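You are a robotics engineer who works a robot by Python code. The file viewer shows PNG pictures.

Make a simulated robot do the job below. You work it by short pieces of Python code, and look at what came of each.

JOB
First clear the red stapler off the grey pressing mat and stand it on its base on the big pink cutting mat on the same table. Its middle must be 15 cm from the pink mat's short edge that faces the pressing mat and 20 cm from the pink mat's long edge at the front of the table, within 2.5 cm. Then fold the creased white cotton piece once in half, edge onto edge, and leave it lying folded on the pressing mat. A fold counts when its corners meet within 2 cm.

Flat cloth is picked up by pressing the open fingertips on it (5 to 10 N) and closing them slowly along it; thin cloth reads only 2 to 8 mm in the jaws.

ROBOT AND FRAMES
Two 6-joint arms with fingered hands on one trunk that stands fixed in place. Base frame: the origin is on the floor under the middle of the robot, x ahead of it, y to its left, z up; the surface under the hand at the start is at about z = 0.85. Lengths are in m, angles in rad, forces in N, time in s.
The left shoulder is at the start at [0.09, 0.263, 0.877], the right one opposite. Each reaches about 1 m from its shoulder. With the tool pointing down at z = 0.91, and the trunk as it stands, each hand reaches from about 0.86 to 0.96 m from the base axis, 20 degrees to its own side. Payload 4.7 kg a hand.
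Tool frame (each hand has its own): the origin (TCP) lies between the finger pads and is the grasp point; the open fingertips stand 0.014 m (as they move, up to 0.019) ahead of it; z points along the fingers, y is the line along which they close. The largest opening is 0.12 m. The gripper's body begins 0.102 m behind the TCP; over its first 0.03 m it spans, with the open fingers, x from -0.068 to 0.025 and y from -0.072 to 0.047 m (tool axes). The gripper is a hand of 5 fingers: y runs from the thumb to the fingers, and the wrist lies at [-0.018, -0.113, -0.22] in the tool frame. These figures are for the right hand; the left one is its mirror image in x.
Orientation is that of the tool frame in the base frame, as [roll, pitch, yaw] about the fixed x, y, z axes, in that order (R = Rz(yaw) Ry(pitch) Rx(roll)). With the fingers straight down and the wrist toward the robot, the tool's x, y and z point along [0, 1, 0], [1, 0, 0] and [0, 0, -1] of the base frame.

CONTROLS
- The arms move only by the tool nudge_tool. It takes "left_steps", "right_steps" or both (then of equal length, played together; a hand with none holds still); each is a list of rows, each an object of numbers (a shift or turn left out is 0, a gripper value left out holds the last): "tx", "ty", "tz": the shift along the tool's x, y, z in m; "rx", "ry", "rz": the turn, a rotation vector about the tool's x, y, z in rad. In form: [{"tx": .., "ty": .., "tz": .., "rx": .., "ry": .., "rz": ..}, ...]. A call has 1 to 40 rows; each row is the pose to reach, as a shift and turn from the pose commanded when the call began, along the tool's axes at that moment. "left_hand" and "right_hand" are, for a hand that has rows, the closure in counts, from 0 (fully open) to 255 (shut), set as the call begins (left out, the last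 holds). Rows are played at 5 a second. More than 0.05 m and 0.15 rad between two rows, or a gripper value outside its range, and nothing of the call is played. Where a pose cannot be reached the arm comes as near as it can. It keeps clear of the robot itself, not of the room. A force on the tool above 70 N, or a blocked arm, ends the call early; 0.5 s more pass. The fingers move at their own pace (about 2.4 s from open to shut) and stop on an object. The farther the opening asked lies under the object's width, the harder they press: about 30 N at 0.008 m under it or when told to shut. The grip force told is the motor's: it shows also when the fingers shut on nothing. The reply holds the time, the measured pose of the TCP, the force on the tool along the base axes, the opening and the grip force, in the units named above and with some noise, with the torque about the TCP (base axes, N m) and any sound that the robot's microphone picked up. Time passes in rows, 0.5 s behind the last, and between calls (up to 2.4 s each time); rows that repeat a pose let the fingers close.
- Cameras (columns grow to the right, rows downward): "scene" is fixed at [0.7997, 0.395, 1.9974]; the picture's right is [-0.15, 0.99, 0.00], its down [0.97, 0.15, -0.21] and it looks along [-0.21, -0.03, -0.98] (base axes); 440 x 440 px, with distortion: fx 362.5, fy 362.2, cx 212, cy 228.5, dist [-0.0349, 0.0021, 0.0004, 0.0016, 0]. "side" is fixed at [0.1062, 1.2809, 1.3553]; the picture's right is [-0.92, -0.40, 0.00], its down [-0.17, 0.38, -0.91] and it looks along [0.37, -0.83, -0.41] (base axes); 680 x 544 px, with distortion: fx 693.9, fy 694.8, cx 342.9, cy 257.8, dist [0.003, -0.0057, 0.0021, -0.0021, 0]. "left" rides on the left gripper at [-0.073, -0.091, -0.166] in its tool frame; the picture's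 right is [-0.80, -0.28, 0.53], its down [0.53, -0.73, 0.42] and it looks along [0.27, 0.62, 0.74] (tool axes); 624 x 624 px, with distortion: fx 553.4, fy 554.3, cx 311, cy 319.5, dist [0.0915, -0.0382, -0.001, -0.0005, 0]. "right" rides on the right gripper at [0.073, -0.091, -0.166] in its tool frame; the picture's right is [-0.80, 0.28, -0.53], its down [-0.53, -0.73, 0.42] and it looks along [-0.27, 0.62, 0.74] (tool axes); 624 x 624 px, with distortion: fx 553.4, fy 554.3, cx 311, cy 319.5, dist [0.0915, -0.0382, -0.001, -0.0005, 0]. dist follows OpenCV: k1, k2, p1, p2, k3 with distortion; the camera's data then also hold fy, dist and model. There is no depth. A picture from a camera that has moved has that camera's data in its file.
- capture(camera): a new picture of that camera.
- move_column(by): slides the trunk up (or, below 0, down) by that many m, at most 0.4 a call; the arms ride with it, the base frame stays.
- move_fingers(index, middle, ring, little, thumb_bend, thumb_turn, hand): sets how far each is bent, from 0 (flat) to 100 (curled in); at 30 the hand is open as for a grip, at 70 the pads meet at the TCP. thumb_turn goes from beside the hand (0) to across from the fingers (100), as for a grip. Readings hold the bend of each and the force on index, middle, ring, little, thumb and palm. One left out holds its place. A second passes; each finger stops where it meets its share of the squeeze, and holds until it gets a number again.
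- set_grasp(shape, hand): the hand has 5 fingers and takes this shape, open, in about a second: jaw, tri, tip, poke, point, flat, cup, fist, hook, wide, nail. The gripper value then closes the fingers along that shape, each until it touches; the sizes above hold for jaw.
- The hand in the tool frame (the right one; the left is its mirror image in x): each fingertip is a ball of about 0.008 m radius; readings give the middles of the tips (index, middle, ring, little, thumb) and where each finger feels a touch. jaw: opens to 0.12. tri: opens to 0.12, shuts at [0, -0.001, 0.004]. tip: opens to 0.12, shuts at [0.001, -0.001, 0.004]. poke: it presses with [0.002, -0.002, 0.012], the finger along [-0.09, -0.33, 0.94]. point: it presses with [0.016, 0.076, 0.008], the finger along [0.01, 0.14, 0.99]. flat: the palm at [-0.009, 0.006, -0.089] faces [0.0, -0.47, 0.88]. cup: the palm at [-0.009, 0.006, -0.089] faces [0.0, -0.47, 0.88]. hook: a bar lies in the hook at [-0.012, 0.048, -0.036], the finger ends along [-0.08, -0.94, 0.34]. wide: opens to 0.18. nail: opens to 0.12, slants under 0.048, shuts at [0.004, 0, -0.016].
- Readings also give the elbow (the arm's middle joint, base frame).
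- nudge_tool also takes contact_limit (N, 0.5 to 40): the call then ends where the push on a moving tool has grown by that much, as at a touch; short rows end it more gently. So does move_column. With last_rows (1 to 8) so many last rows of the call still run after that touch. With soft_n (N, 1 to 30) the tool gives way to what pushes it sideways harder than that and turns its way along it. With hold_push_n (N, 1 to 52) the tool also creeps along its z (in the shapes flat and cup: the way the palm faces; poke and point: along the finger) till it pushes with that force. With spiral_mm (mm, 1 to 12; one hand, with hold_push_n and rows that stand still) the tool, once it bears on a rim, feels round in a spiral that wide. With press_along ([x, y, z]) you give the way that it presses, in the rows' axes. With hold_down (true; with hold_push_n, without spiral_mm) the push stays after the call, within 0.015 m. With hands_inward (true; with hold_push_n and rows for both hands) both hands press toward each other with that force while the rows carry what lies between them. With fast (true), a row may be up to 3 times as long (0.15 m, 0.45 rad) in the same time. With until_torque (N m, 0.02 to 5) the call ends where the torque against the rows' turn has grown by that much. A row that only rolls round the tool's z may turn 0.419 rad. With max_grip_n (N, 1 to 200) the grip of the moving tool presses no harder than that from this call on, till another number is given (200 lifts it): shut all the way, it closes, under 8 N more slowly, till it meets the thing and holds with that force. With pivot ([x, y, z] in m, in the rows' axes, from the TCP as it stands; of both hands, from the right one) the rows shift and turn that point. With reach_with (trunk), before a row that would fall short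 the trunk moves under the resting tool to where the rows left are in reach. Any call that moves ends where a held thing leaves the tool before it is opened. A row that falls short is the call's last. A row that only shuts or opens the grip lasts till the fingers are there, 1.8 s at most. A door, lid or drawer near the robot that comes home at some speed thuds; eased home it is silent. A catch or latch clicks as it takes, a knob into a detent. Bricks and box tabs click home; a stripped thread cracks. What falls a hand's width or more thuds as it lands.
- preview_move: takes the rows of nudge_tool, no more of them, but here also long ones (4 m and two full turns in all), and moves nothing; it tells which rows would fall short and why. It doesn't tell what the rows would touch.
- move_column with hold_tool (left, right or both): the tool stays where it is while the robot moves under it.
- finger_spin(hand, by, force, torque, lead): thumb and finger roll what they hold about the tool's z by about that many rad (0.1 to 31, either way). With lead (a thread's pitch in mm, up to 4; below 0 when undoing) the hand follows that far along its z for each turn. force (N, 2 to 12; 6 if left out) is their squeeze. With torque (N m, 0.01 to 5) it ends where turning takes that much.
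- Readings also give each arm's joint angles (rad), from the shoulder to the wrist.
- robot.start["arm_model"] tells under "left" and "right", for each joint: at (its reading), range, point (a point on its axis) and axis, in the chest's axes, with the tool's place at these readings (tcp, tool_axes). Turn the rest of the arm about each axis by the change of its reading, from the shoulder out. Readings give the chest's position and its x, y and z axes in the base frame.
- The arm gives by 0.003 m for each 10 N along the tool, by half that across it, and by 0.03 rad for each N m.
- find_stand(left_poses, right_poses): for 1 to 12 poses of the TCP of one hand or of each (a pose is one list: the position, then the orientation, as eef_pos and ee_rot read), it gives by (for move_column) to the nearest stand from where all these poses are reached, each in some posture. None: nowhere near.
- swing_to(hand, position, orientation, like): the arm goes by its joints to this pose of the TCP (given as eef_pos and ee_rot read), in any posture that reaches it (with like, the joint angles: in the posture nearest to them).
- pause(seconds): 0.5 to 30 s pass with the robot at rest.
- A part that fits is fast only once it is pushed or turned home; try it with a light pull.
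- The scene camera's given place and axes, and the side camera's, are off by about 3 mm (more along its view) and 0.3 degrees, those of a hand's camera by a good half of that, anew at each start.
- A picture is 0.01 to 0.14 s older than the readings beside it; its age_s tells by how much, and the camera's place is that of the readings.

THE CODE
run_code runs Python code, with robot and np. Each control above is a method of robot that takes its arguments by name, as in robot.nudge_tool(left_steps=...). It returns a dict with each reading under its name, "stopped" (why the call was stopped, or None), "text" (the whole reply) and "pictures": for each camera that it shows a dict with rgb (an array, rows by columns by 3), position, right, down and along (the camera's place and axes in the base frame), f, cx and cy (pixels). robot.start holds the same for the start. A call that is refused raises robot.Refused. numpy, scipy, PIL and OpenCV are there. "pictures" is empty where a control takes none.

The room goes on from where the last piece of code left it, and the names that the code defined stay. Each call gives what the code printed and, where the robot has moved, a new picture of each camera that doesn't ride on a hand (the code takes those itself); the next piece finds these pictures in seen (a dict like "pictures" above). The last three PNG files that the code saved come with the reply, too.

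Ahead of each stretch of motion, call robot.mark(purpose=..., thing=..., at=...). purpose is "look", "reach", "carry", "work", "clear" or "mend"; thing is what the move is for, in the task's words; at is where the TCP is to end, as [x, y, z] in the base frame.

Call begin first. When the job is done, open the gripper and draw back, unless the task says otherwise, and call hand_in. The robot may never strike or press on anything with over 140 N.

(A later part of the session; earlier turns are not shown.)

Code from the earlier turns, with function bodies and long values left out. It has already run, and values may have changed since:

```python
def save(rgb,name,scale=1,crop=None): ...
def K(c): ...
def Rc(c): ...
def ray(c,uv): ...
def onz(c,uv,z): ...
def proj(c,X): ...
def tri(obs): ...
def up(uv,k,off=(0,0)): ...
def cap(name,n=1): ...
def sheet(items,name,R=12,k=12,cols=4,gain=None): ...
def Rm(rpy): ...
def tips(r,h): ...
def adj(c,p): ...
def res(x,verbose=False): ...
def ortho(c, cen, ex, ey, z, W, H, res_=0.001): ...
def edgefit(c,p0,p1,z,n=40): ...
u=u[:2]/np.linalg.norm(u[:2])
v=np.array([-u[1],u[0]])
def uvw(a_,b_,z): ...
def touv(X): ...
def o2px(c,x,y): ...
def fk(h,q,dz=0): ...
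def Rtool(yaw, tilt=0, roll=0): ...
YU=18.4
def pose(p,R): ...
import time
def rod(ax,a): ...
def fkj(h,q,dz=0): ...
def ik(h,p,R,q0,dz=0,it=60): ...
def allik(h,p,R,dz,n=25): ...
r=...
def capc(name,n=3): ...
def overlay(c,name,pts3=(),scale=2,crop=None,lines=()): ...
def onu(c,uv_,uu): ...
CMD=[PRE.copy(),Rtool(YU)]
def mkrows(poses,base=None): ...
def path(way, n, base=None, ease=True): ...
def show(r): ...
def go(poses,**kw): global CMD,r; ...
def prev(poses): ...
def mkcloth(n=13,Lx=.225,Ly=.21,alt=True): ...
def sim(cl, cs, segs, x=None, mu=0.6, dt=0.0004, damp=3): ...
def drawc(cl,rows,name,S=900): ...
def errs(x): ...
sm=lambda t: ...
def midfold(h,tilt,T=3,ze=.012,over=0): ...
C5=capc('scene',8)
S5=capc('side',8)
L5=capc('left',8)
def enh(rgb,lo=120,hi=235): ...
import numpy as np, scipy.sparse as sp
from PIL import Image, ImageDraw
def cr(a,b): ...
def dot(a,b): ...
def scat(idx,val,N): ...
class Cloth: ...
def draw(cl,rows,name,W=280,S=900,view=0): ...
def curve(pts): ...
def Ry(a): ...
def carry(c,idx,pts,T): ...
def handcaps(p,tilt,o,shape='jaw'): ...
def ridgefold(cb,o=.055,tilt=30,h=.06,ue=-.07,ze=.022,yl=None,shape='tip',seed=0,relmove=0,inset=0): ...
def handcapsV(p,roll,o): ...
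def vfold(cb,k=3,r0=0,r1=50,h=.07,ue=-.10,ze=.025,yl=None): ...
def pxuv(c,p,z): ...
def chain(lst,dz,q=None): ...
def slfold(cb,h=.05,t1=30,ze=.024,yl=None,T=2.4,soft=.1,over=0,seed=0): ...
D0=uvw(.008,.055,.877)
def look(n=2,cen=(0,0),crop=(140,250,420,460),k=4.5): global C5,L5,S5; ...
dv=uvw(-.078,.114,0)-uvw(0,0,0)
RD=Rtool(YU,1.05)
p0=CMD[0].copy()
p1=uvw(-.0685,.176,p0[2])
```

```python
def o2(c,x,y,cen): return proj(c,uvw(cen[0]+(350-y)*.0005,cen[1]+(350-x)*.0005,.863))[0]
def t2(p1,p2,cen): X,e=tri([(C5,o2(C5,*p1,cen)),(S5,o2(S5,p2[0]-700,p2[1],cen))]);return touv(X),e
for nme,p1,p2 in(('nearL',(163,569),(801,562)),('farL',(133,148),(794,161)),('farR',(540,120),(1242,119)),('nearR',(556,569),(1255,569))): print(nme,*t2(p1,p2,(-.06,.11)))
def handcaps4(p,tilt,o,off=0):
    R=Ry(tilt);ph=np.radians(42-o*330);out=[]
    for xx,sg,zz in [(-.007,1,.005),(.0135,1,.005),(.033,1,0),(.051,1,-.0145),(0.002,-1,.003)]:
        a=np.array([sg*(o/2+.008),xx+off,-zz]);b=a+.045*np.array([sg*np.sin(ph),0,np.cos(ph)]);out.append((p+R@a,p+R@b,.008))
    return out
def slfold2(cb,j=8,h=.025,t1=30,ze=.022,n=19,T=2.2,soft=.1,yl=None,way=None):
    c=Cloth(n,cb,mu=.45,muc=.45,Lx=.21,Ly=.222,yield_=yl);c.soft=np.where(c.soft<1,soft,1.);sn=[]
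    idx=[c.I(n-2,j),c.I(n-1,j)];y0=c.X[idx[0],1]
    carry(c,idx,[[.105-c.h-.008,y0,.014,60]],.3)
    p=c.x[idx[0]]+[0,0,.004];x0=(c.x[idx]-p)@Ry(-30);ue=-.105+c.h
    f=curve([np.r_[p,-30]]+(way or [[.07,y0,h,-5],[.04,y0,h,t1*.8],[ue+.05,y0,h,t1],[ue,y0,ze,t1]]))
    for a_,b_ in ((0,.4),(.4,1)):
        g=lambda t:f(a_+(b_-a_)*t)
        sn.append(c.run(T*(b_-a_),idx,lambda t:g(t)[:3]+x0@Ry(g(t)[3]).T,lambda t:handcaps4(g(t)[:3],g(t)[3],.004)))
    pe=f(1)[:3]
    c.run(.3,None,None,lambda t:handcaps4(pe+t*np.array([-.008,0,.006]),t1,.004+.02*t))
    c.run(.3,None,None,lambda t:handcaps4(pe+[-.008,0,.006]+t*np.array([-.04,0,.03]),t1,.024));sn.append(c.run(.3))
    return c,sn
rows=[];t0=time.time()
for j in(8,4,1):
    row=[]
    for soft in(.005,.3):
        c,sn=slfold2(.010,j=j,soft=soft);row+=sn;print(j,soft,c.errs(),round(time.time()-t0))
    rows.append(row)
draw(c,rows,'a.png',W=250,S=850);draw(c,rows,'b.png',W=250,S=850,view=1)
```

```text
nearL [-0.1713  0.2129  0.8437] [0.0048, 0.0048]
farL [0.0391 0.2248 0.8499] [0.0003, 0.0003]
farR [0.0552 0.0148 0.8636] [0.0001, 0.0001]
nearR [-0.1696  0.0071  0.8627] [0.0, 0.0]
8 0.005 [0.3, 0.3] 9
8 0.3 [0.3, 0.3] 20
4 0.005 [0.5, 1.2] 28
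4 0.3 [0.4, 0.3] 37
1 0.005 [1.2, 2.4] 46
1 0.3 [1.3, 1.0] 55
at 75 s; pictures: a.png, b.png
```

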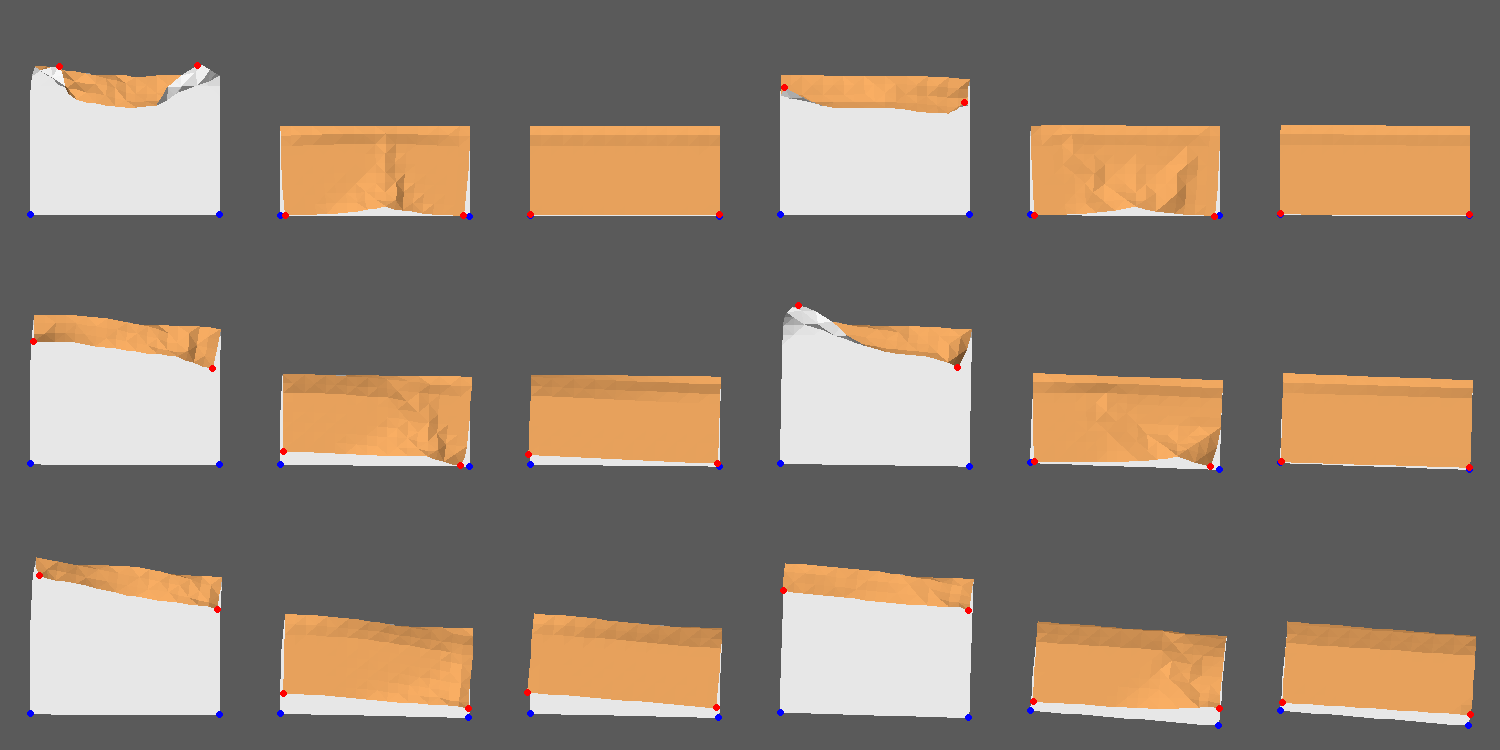

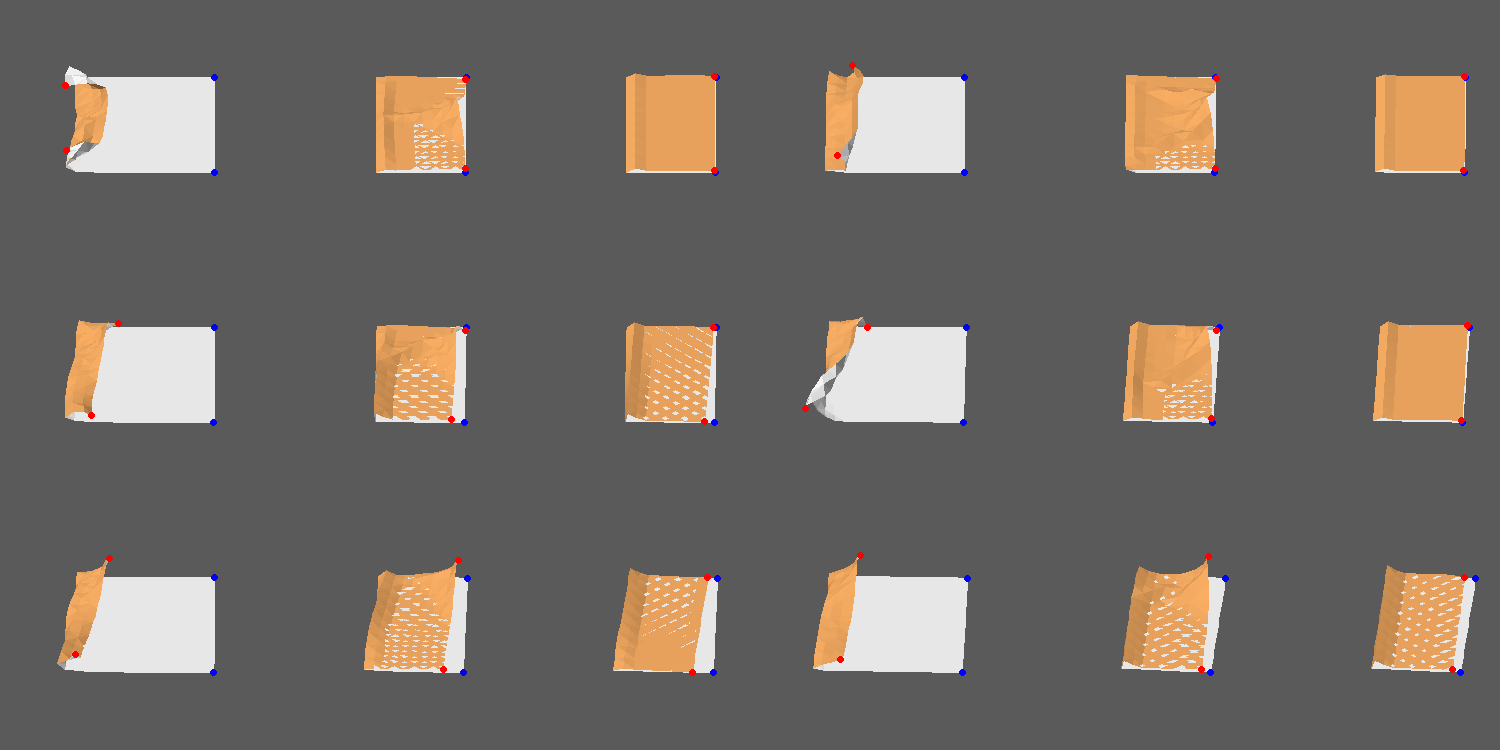

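```python
YL=YU+90;RL=lambda t:Rtool(YL,t)
UP_=-.057
qn=np.array(r['left_joint angles']);p0=CMD[0].copy()
appr=path([(p0+[0,0,.02],Rtool(YU+3,0)),(uvw(-.064,.188,.92),Rtool(YU+40,-14)),(uvw(UP_,.21,.915),RL(-40))],19)
scoop=[(uvw(UP_,.208,.864),RL(-40)),(uvw(UP_,.183,.864),RL(-40)),(uvw(UP_,.197,.882),RL(-40))]
fold=[(uvw(UP_,vv,.886),RL(tt)) for vv,tt in((.185,-25),(.17,-5),(.155,12),(.14,25),(.12,30),(.09,30),(.06,30),(.03,30),(.01,30))]+[(uvw(UP_,-.03,.92),RL(30))]
for dz in(.53,.59):
    print(dz);chain([(str(i),)+x for i,x in enumerate(appr[2::4]+scoop+fold)],dz)
prev(appr+scoop+fold)
```

```text
0.53
   0 [-0.49  1.25  1.53  1.07 -0.46  0.34] 0.0 elb [-0.03  0.67  1.27] wr [0.24 0.76 1.11] 0.036
   1 [-0.44  1.29  1.58  0.93 -0.75  0.84] 0.0 elb [-0.01  0.68  1.29] wr [0.28 0.75 1.15] 0.058
   2 [-0.29  1.28  1.45  1.06 -1.08  1.11] 0.0 elb [0.03 0.68 1.27] wr [0.32 0.77 1.16] 0.077
   3 [-0.18  1.25  1.21  1.28 -1.24  1.26] 0.0 elb [0.06 0.68 1.26] wr [0.33 0.83 1.16] 0.072
   4 [-0.11  1.23  1.05  1.38 -1.32  1.34] 0.0 elb [0.07 0.67 1.25] wr [0.32 0.86 1.16] 0.065
   5 [-0.05  1.13  0.93  1.29 -1.29  1.27] 0.0001 elb [0.09 0.66 1.21] wr [0.33 0.86 1.11] 0.062
   6 [-0.08  1.13  1.05  1.27 -1.3   1.36] 0.0 elb [0.08 0.66 1.21] wr [0.33 0.83 1.11] 0.069
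   7 [-0.09  1.16  1.03  1.31 -1.31  1.34] 0.0 elb [0.08 0.66 1.22] wr [0.33 0.85 1.12] 0.067
   8 [-0.15  1.16  1.33  0.99 -1.35  1.67] 0.0 elb [0.06 0.66 1.22] wr [0.35 0.78 1.13] 0.086
   9 [-0.12  1.03  1.55  0.5  -1.6   1.86] 0.0 elb [0.06 0.64 1.17] wr [0.38 0.68 1.12] 0.099
   10 [-0.05  0.84  1.61  0.02 -1.81  1.81] 0.0 elb [0.08 0.59 1.11] wr [0.41 0.61 1.08] 0.099
   11 [-0.01  0.68  1.59 -0.38 -1.86  1.73] 0.0 elb [0.1  0.54 1.06] wr [0.43 0.56 1.04] 0.106
   12 [ 0.01  0.6   1.58 -0.56 -1.88  1.69] 0.0 elb [0.11 0.51 1.04] wr [0.44 0.53 1.02] 0.11
   13 [ 0.03  0.54  1.61 -0.62 -1.91  1.65] 0.0 elb [0.12 0.49 1.03] wr [0.45 0.5  1.02] 0.111
   14 [ 0.05  0.48  1.62 -0.69 -1.94  1.62] 0.0 elb [0.13 0.47 1.02] wr [0.46 0.47 1.02] 0.113
   15 [ 0.07  0.42  1.64 -0.77 -1.96  1.59] 0.0 elb [0.14 0.44 1.01] wr [0.46 0.44 1.02] 0.114
   16 [ 0.09  0.38  1.64 -0.81 -1.97  1.57] 0.0 elb [0.14 0.43 1.  ] wr [0.47 0.42 1.02] 0.116
   17 [ 0.13  0.32  1.73 -0.92 -2.01  1.46] 0.0132 elb [0.16 0.4  1.  ] wr [0.48 0.38 1.05] 0.115
0.59
   0 [-0.4   1.09  1.4   1.08 -0.48  0.15] 0.0001 elb [-0.02  0.64  1.27] wr [0.24 0.76 1.11] 0.037
   1 [-0.35  1.13  1.46  0.85 -0.76  0.71] 0.0 elb [-0.    0.65  1.28] wr [0.28 0.75 1.15] 0.06
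   2 [-0.22  1.13  1.34  0.94 -1.07  1.02] 0.0 elb [0.04 0.66 1.27] wr [0.32 0.77 1.16] 0.077
   3 [-0.11  1.13  1.08  1.17 -1.21  1.17] 0.0 elb [0.07 0.66 1.27] wr [0.33 0.83 1.16] 0.071
   4 [-0.03  1.11  0.9   1.27 -1.29  1.24] 0.0001 elb [0.09 0.65 1.26] wr [0.32 0.86 1.16] 0.06
   5 [ 0.06  1.02  0.72  1.2  -1.23  1.13] 0.0 elb [0.12 0.63 1.23] wr [0.33 0.86 1.11] 0.049
   6 [ 0.01  1.02  0.86  1.18 -1.24  1.24] 0.0001 elb [0.11 0.63 1.23] wr [0.33 0.83 1.11] 0.059
   7 [ 0.    1.05  0.85  1.22 -1.26  1.23] 0.0 elb [0.1  0.64 1.24] wr [0.33 0.85 1.12] 0.058
   8 [-0.09  1.04  1.19  0.88 -1.3   1.59] 0.0 elb [0.07 0.64 1.23] wr [0.35 0.78 1.13] 0.084
   9 [-0.08  0.91  1.41  0.38 -1.51  1.81] 0.0 elb [0.07 0.61 1.19] wr [0.38 0.68 1.12] 0.111
   10 [-0.03  0.74  1.46 -0.08 -1.67  1.81] 0.0 elb [0.09 0.56 1.14] wr [0.41 0.61 1.08] 0.112
   11 [ 0.01  0.6   1.42 -0.44 -1.72  1.79] 0.0 elb [0.11 0.51 1.1 ] wr [0.43 0.56 1.04] 0.115
   12 [ 0.03  0.53  1.4  -0.6  -1.75  1.78] 0.0 elb [0.12 0.48 1.09] wr [0.44 0.53 1.02] 0.115
   13 [ 0.05  0.48  1.43 -0.66 -1.78  1.76] 0.0 elb [0.12 0.46 1.08] wr [0.45 0.5  1.02] 0.116
   14 [ 0.06  0.42  1.45 -0.72 -1.81  1.74] 0.0 elb [0.13 0.44 1.07] wr [0.46 0.47 1.02] 0.117
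   15 [ 0.08  0.37  1.46 -0.77 -1.84  1.72] 0.0 elb [0.14 0.42 1.06] wr [0.46 0.44 1.02] 0.119
   16 [ 0.09  0.33  1.47 -0.81 -1.85  1.71] 0.0 elb [0.15 0.41 1.05] wr [0.47 0.42 1.02] 0.119
   17 [ 0.12  0.28  1.57 -0.9  -1.94  1.61] 0.0 elb [0.16 0.38 1.05] wr [0.48 0.38 1.05] 0.122
left hand would fall short: row 32 (row 32: joint 5 at its end (1 is at the shoulder); short by 0.017 m and 0.0 rad; the last pose is in reach with the trunk moved by 0.05 m; with reach_with the robot looks for a place from which the rows are in reach)
left fingertips at the last pose, as now bent (base frame): [[0.422, 0.646, 0.947], [0.403, 0.64, 0.948], [0.384, 0.633, 0.95], [0.371, 0.614, 0.969], [0.452, 0.535, 0.882]]
at 77 s; pictures: scene, side
```

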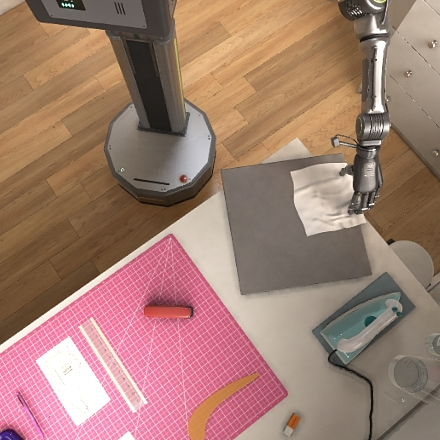

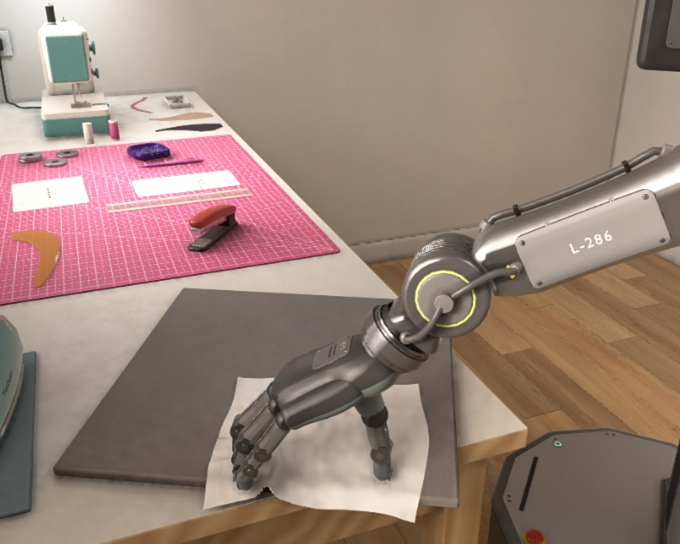

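```python
robot.mark(purpose='reach',thing='white cotton piece, middle of its overhanging left edge',at=[float(x) for x in uvw(UP_,.197,.882)])
r=robot.move_column(by=0.045)
CMD=[np.array(r['left_eef_pos']),Rm(r['left_ee_rot'])];show(r)
go(path([(uvw(-.064,.188,.925),Rtool(YU+45,-18)),(uvw(UP_,.21,.912),RL(-40))],17),left_hand=138)
look(cen=(-.06,.11),crop=(170,310,480,540),k=4.2)
```

```text
t 78.4 stop None
 pos [0.357, 0.7799, 0.9174] uv [-0.0697  0.1782  0.9174] rot [3.123, 0.0, 1.889] cmd [0.357  0.7799 0.9174]
 F [0.8, 0.1, -0.7] T [0.02, -0.02, 0.01] open 0.1145 grip 0.1 [0.1, 0.0, 0.1, 0.0, 0.0, 0.0]
 tips [[-0.0066, 0.0688, 0.0046], [0.0127, 0.0691, 0.0046], [0.0331, 0.0689, 0.0016], [0.0506, 0.0669, -0.021], [0.0, -0.069, 0.0021]] q [-0.473, 1.192, 0.0, 1.484, 1.15, -0.431, 0.166] chest 1.4388
  > left_bend: [30.0, 30.0, 30.0, 30.0, 33.0, 97.0]
t 82.2 stop None
 pos [0.3586, 0.8147, 0.9137] uv [-0.0572  0.2107  0.9137] rot [-2.448, -0.003, -2.816] cmd [0.359  0.8141 0.912 ]
 F [0.6, -0.4, 0.0] T [-0.01, -0.02, -0.02] open 0.0543 grip 0.0 [0.1, 0.1, 0.1, 0.1, 0.0, 0.0]
 tips [[-0.007, 0.0361, 0.0049], [0.0137, 0.0354, 0.0049], [0.0329, 0.0367, 0.0009], [0.0496, 0.0391, -0.0148], [0.0002, -0.0375, 0.0027]] q [-0.066, 1.147, 0.0, 0.963, 1.297, -1.292, 1.29] chest 1.4388
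  > left_bend: [52.0, 51.0, 51.0, 52.0, 51.0, 100.0]
  > left joints allow a turn about the tool's z of: [1.396, -0.524]
at 82 s; pictures: scene, side, b.png, a.png, c.png
```

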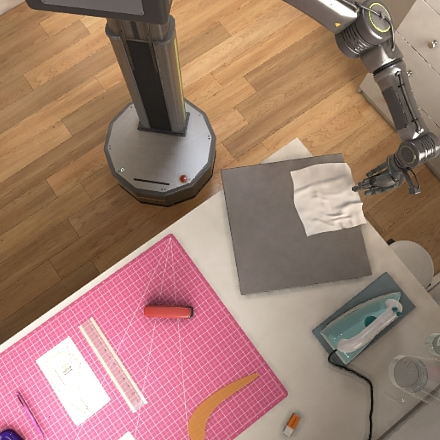

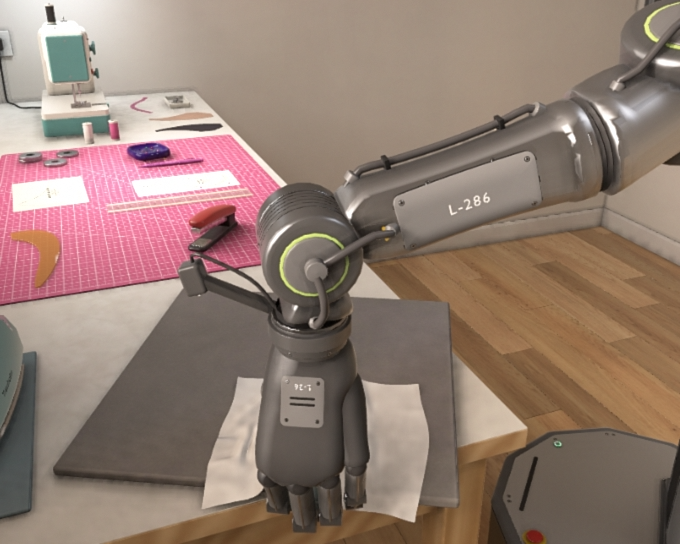

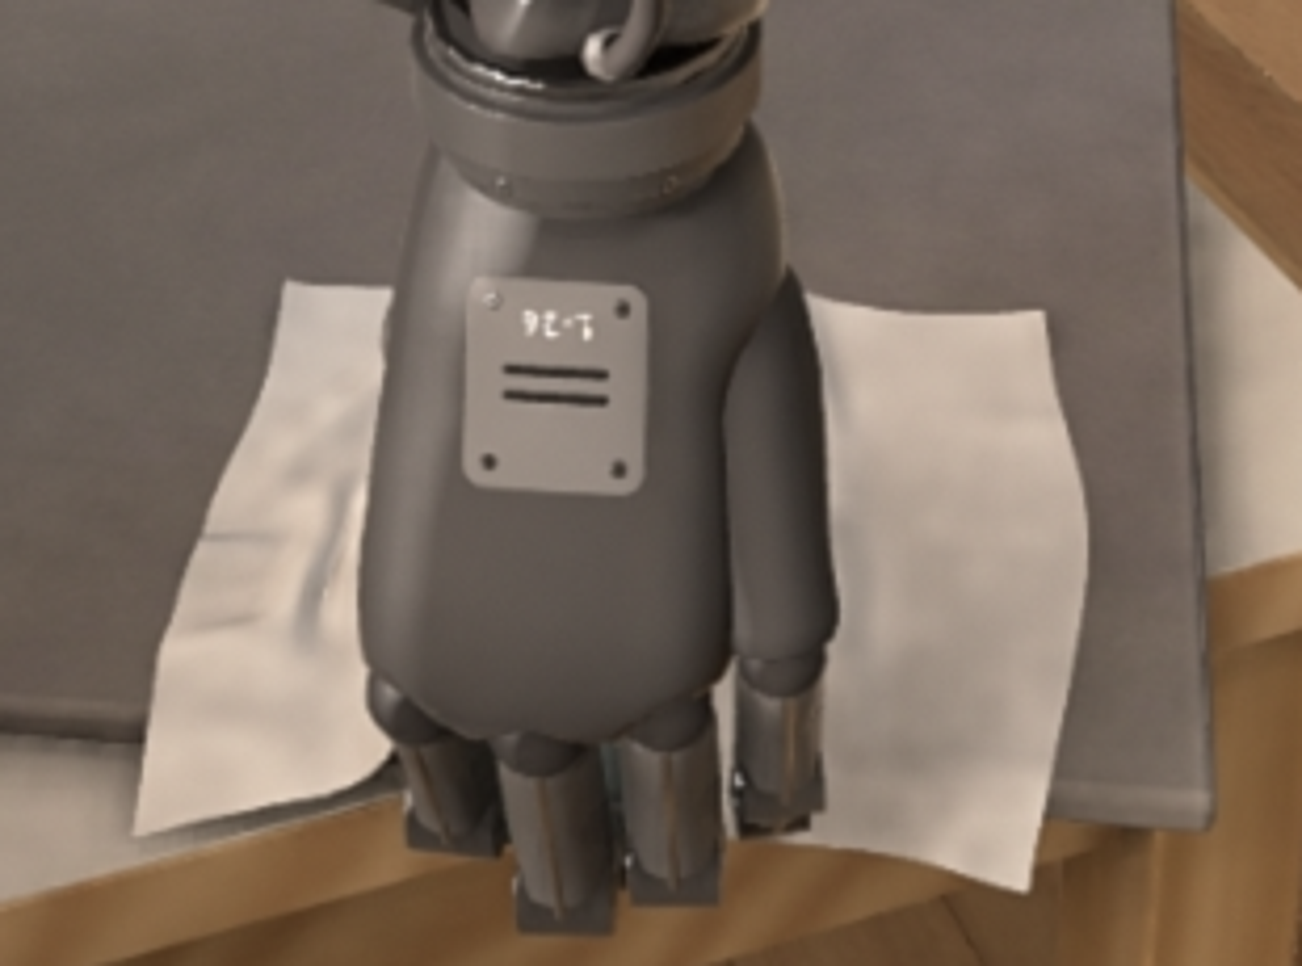

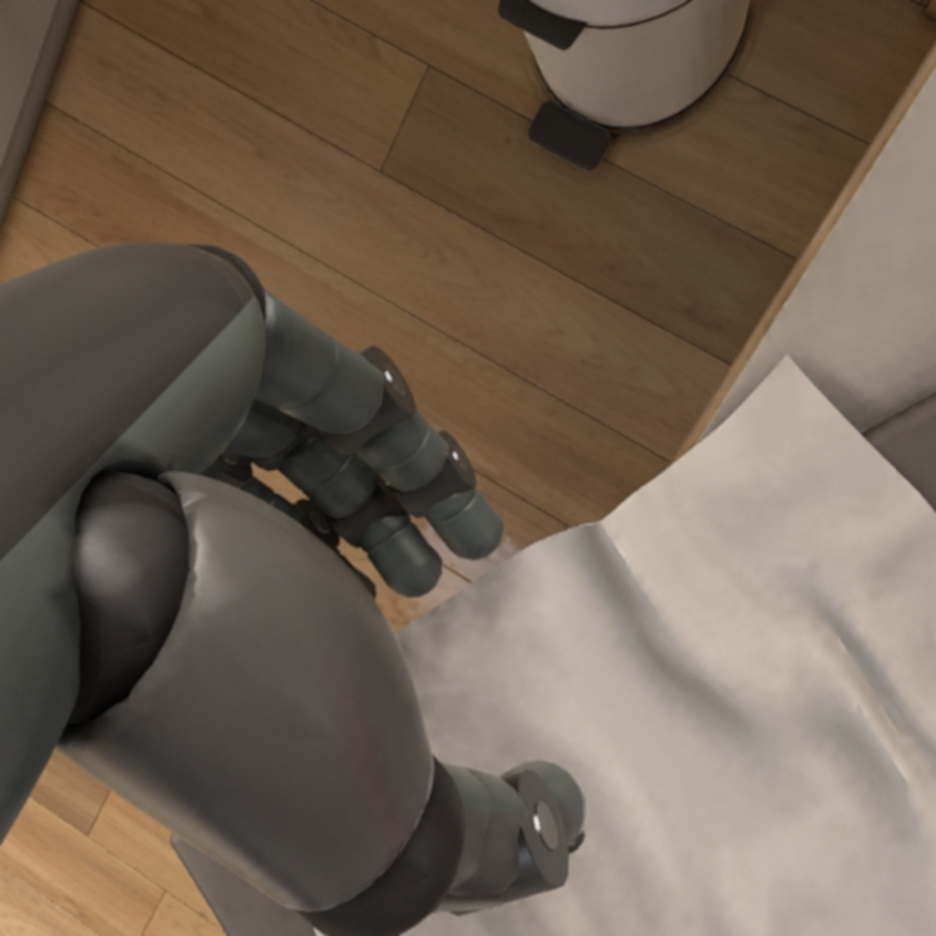

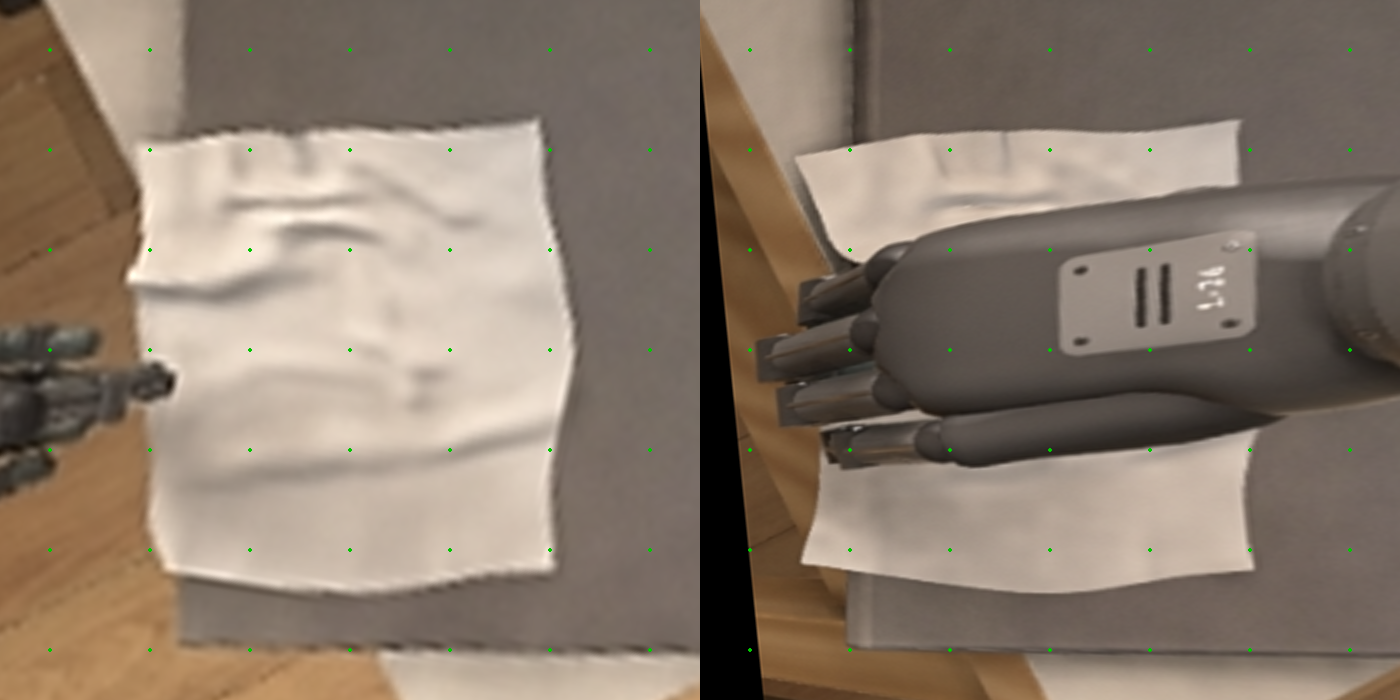

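```python
RP=RL(-40)
pth=path([(uvw(UP_,.214,.880),RP),(uvw(UP_,.209,.864),RP),(uvw(UP_,.194,.8615),RP),(uvw(UP_,.186,.868),RP),(uvw(UP_,.185,.891),RP)],17)
print(np.array([touv(p) for p,_ in pth])[:,1:].T)
go(pth,contact_limit=5)
print([touv(t) for t in tips(r,'left')])
look(cen=(-.06,.11),crop=(170,310,480,540),k=4.2)
```

```text
[[0.2109 0.2119 0.2128 0.2135 0.2139 0.214  0.2135 0.2109 0.2064 0.1978
  0.1904 0.186  0.1855 0.1852 0.1851 0.185  0.185 ]
 [0.9094 0.9058 0.9011 0.8956 0.8894 0.8826 0.8747 0.8664 0.863  0.8617
  0.8628 0.8683 0.8735 0.8788 0.8837 0.8879 0.891 ]]
t 87.0 stop None
 pos [0.3671, 0.791, 0.8925] uv [-0.0566  0.1856  0.8925] rot [-2.448, -0.005, -2.818] cmd [0.3669 0.7903 0.891 ]
 F [0.9, -0.8, -0.5] T [-0.01, -0.01, 0.0] open 0.0543 grip 0.1 [0.0, 0.0, 0.1, 0.0, 0.0, 0.0]
 tips [[-0.007, 0.0361, 0.0049], [0.0137, 0.0354, 0.0049], [0.0329, 0.0367, 0.0009], [0.0496, 0.0391, -0.0148], [0.0002, -0.0375, 0.0027]] q [-0.065, 1.101, 0.0, 1.007, 1.244, -1.285, 1.34] chest 1.4388
  > left_bend: [52.0, 51.0, 51.0, 52.0, 51.0, 100.0]
  > left joints allow a turn about the tool's z of: [1.396, -0.698]
[array([-0.0498,  0.2102,  0.8656]), array([-0.0705,  0.2096,  0.8662]), array([-0.0897,  0.2131,  0.8685]), array([-0.1064,  0.2249,  0.8791]), array([-0.0566,  0.155 ,  0.9144])]
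at 87 s; pictures: scene, side, b.png, a.png, c.png
```

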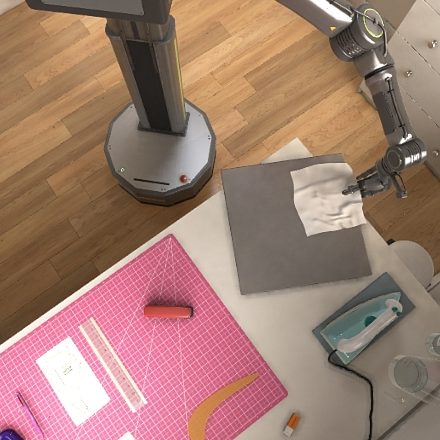

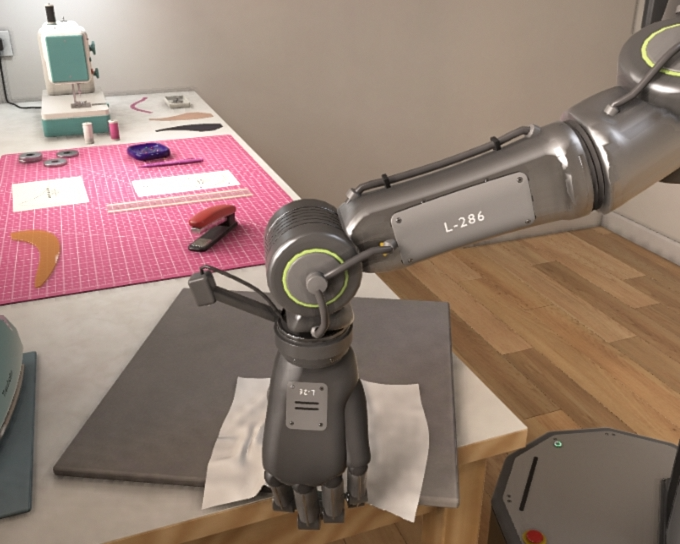

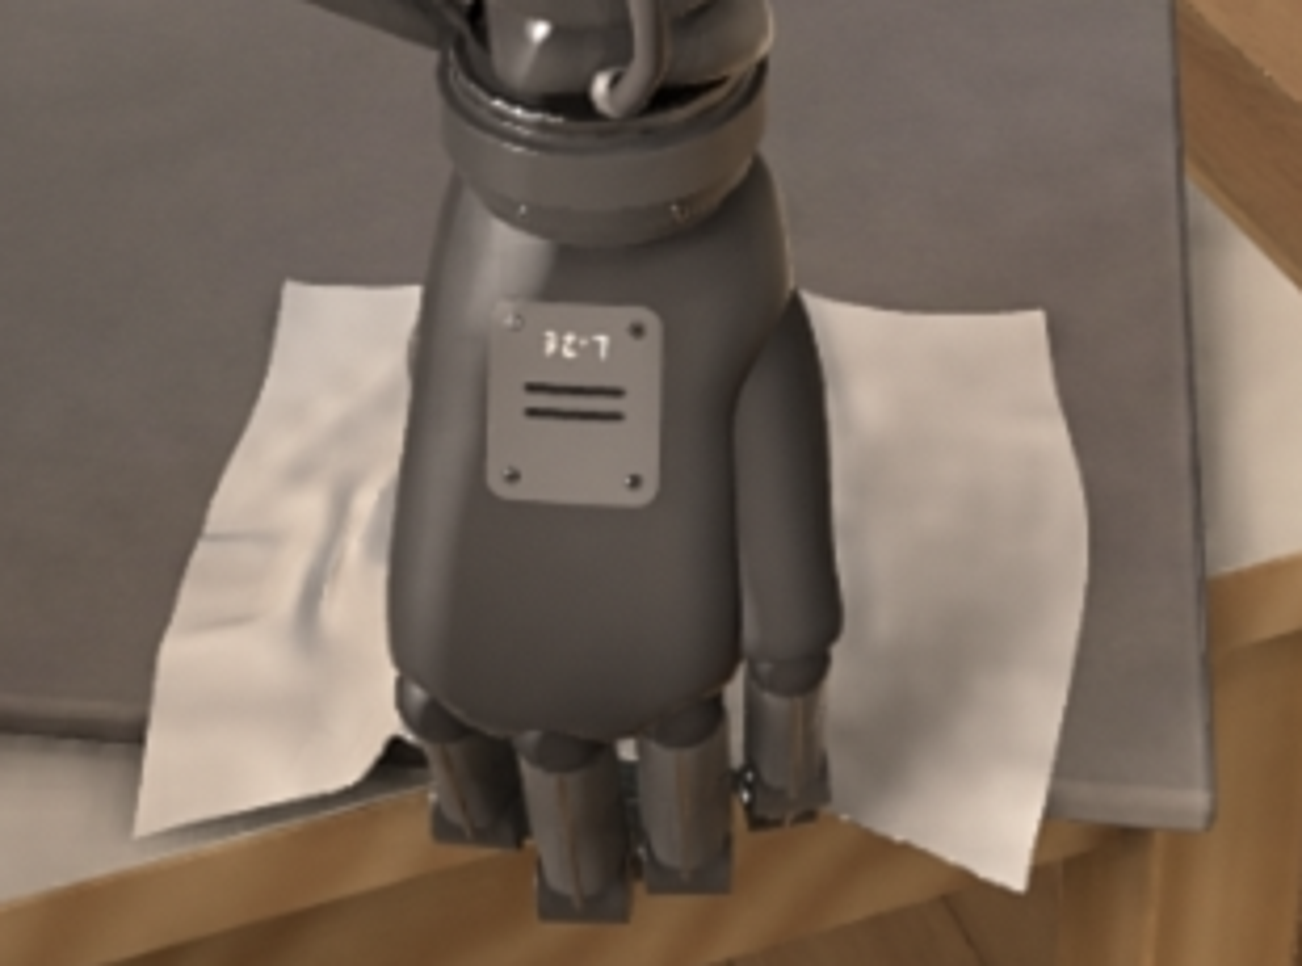

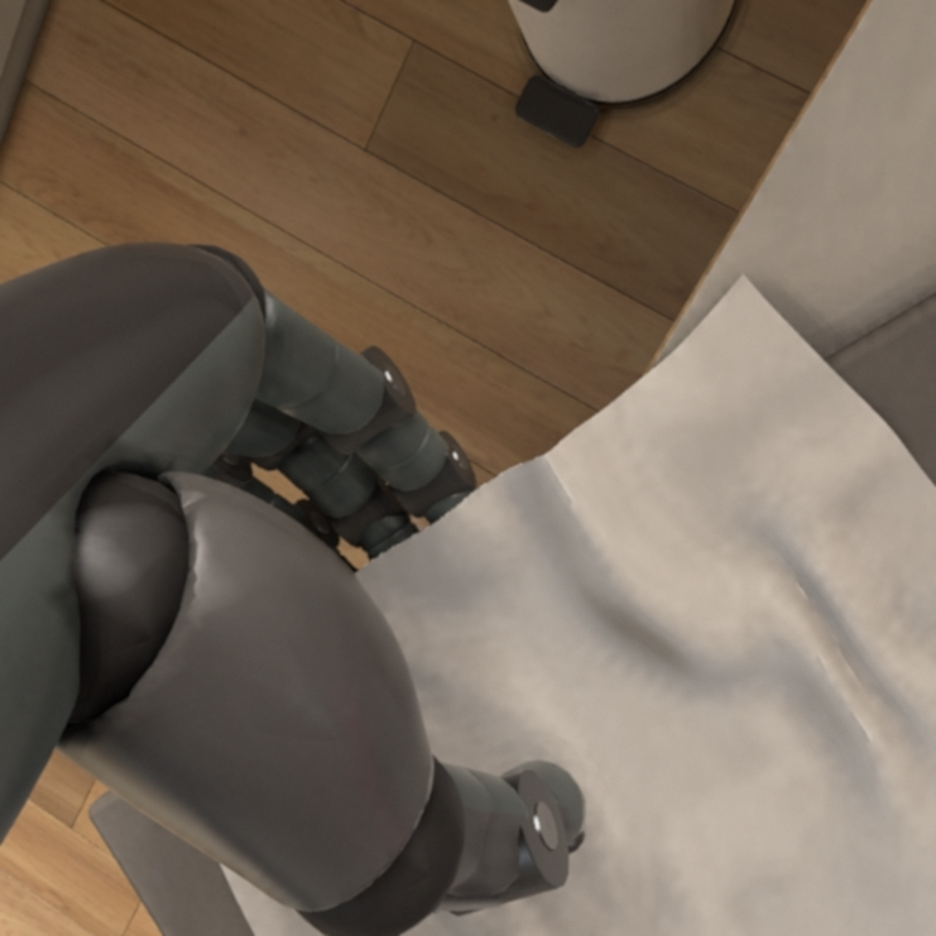

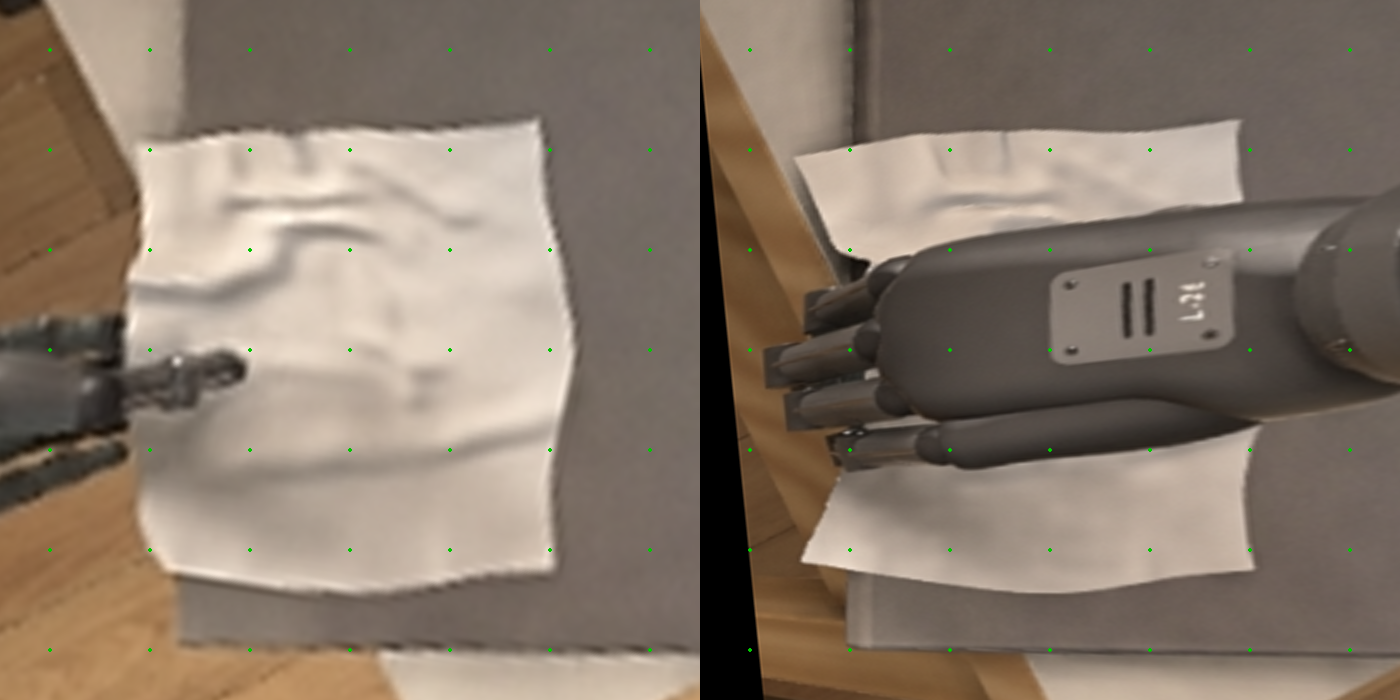

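```python
robot.mark(purpose='work',thing='white cotton piece: pinch its left edge',at=[float(x) for x in uvw(UP_,.189,.889)])
p0=CMD[0].copy();p1=uvw(UP_,.189,.889)
go([(p0+(p1-p0)*t,RP) for t in(0,0,0,.2,.4,.6,.8,1,1,1,1)],left_hand=255,max_grip_n=7.5)
look(cen=(-.06,.11),crop=(170,310,480,540),k=4.2)
```

```text
t 92.5 stop None
 pos [0.3649, 0.7944, 0.8902] uv [-0.0576  0.1895  0.8902] rot [-2.448, -0.005, -2.818] cmd [0.3656 0.7941 0.889 ]
 F [0.6, 0.4, -0.3] T [-0.01, 0.02, 0.0] open 0.0 grip 4.8 [0.0, 0.0, 0.1, 0.0, 0.1, 0.1]
 tips [[-0.0067, 0.0088, 0.0053], [0.0125, 0.005, 0.006], [0.0332, 0.002, 0.0002], [0.0511, 0.0043, -0.0141], [0.0011, -0.0073, 0.0051]] q [-0.059, 1.1, 0.0, 0.986, 1.246, -1.281, 1.321] chest 1.4388
  > left_mean force: [0.04, -0.09, -0.37]
  > left_bend: [70.0, 70.0, 71.0, 71.0, 70.0, 100.0]
  > left joints allow a turn about the tool's z of: [1.396, -0.524]
at 93 s; pictures: scene, side, b.png, a.png, c.png
```

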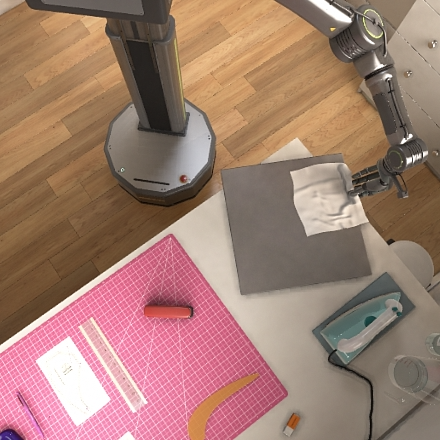

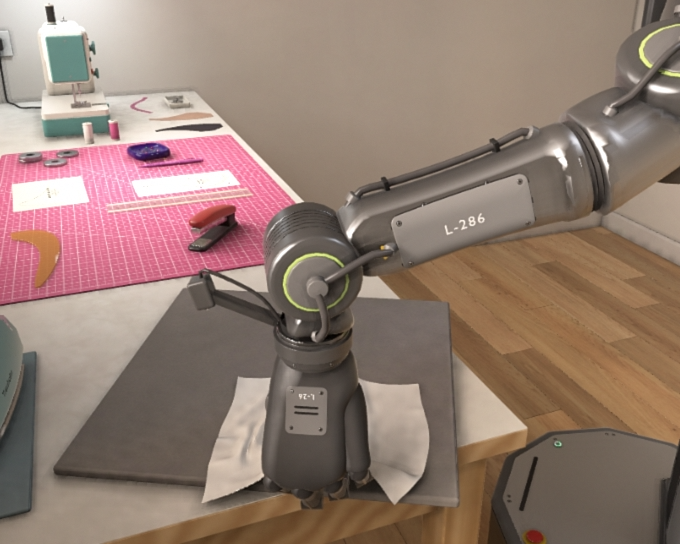

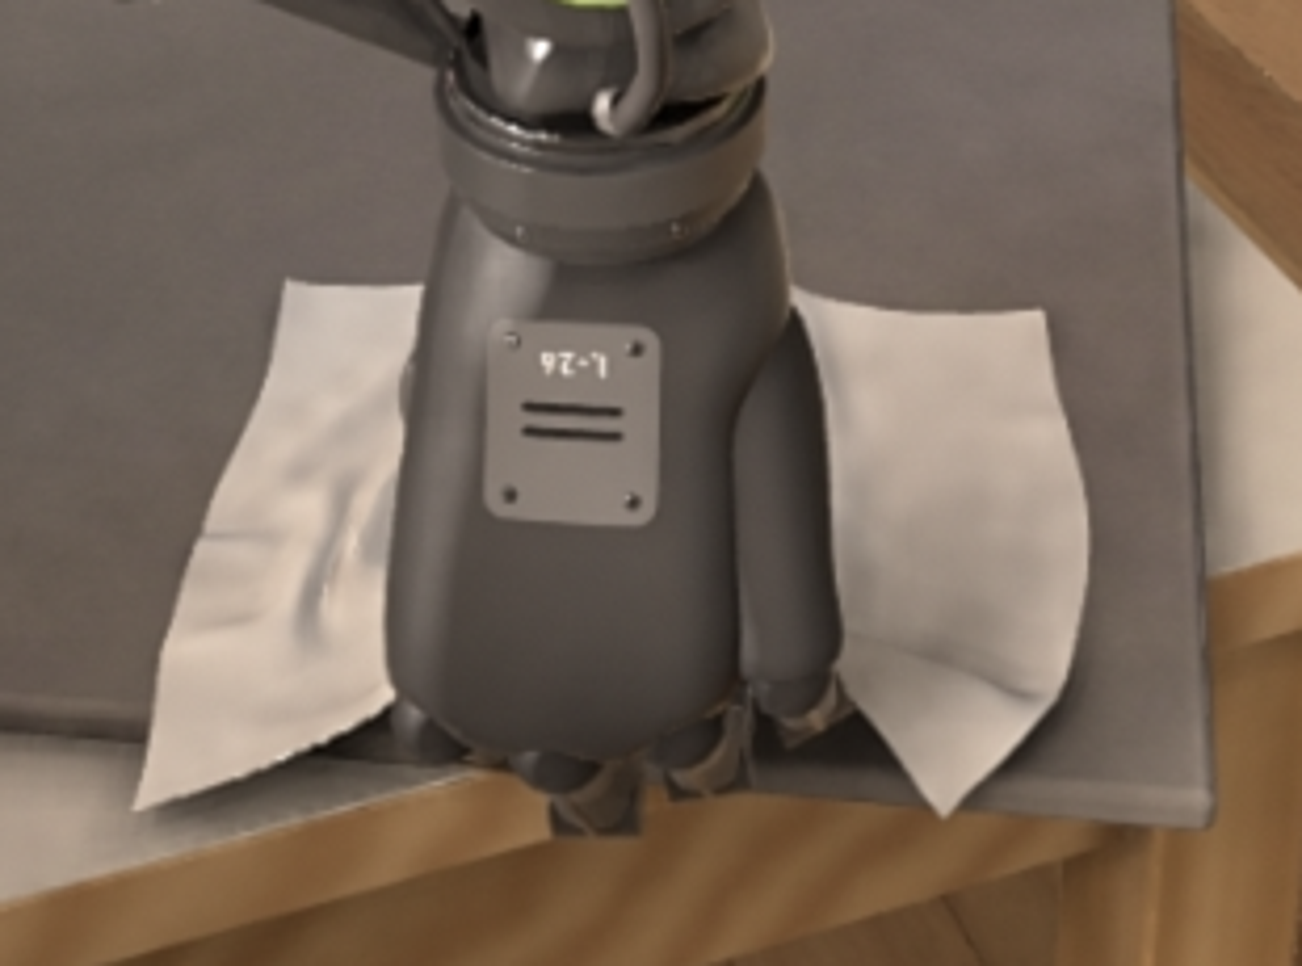

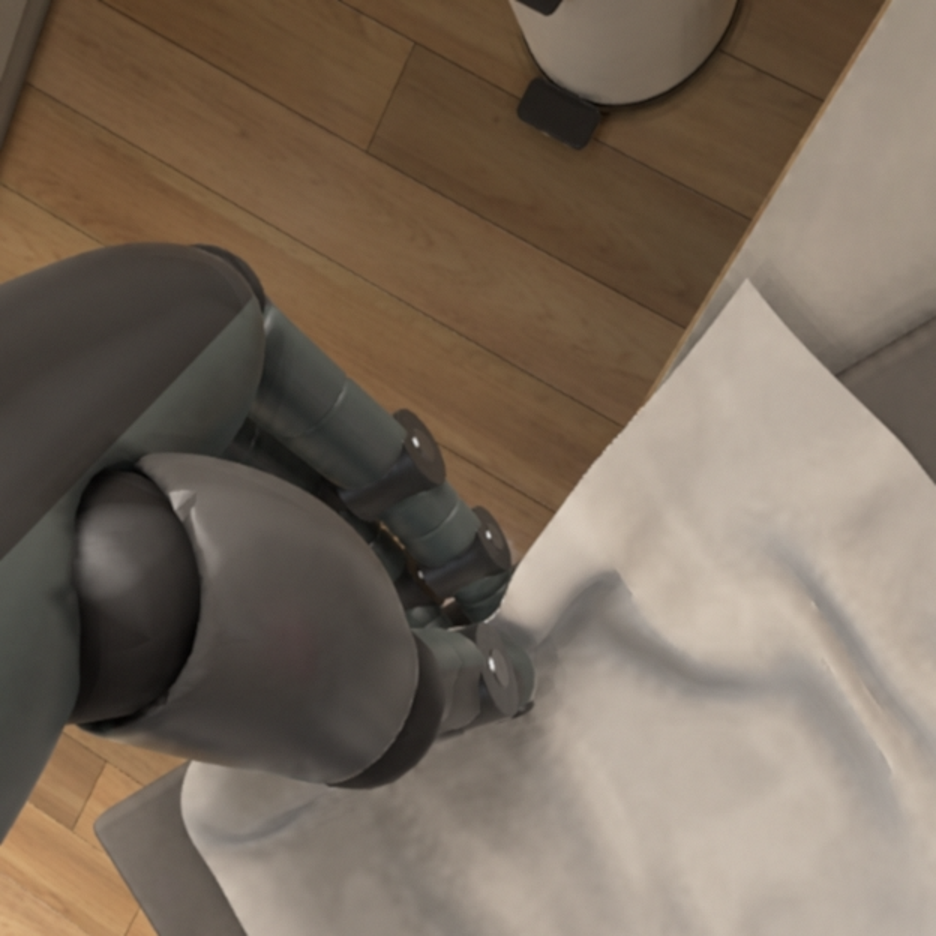

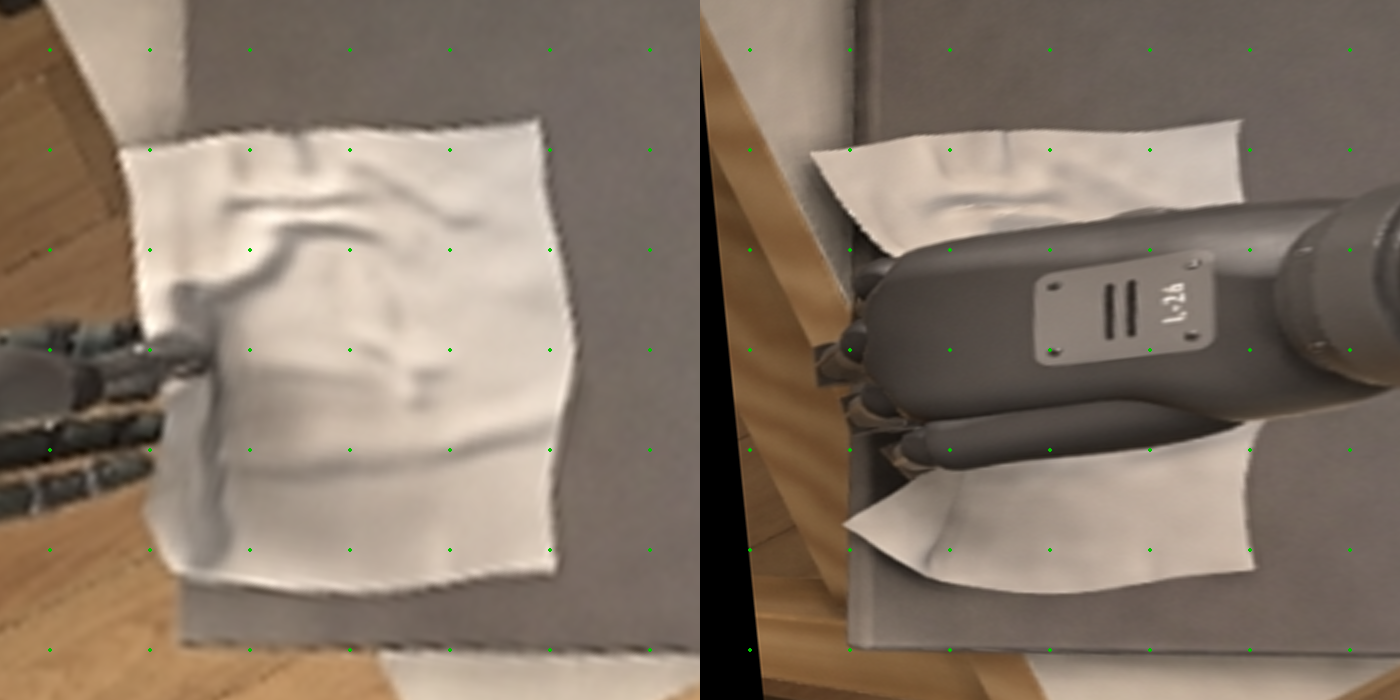

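```python
robot.mark(purpose='work',thing='white cotton piece: fold the left edge onto the right edge',at=[float(x) for x in uvw(UP_,.012,.884)])
go(path([(uvw(UP_,.173,.888),RL(-8)),(uvw(UP_,.146,.887),RL(20)),(uvw(UP_,.125,.886),RL(28))],16))
look(cen=(-.06,.11),crop=(170,310,480,540),k=4.2)
```

```text
t 96.7 stop None
 pos [0.3845, 0.7322, 0.8869] uv [-0.0586  0.1243  0.8869] rot [2.652, -0.006, -2.816] cmd [0.3858 0.7334 0.886 ]
 F [-0.3, 0.6, 0.3] T [0.0, 0.05, 0.05] open 0.0 grip 7.4 [0.0, 0.1, 0.0, 0.1, 0.0, 0.1]
 tips [[-0.008, 0.0082, 0.0056], [0.013, 0.0068, 0.0049], [0.0323, 0.0009, 0.0006], [0.0511, 0.0043, -0.0141], [0.0002, -0.0051, 0.004]] q [0.016, 0.572, 0.0, 1.468, -0.532, -1.787, 1.754] chest 1.4396
  > left_bend: [69.0, 70.0, 71.0, 71.0, 70.0, 100.0]
  > left joints allow a turn about the tool's z of: [4.363, -0.524]
at 97 s; pictures: scene, side, b.png, a.png, c.png
```

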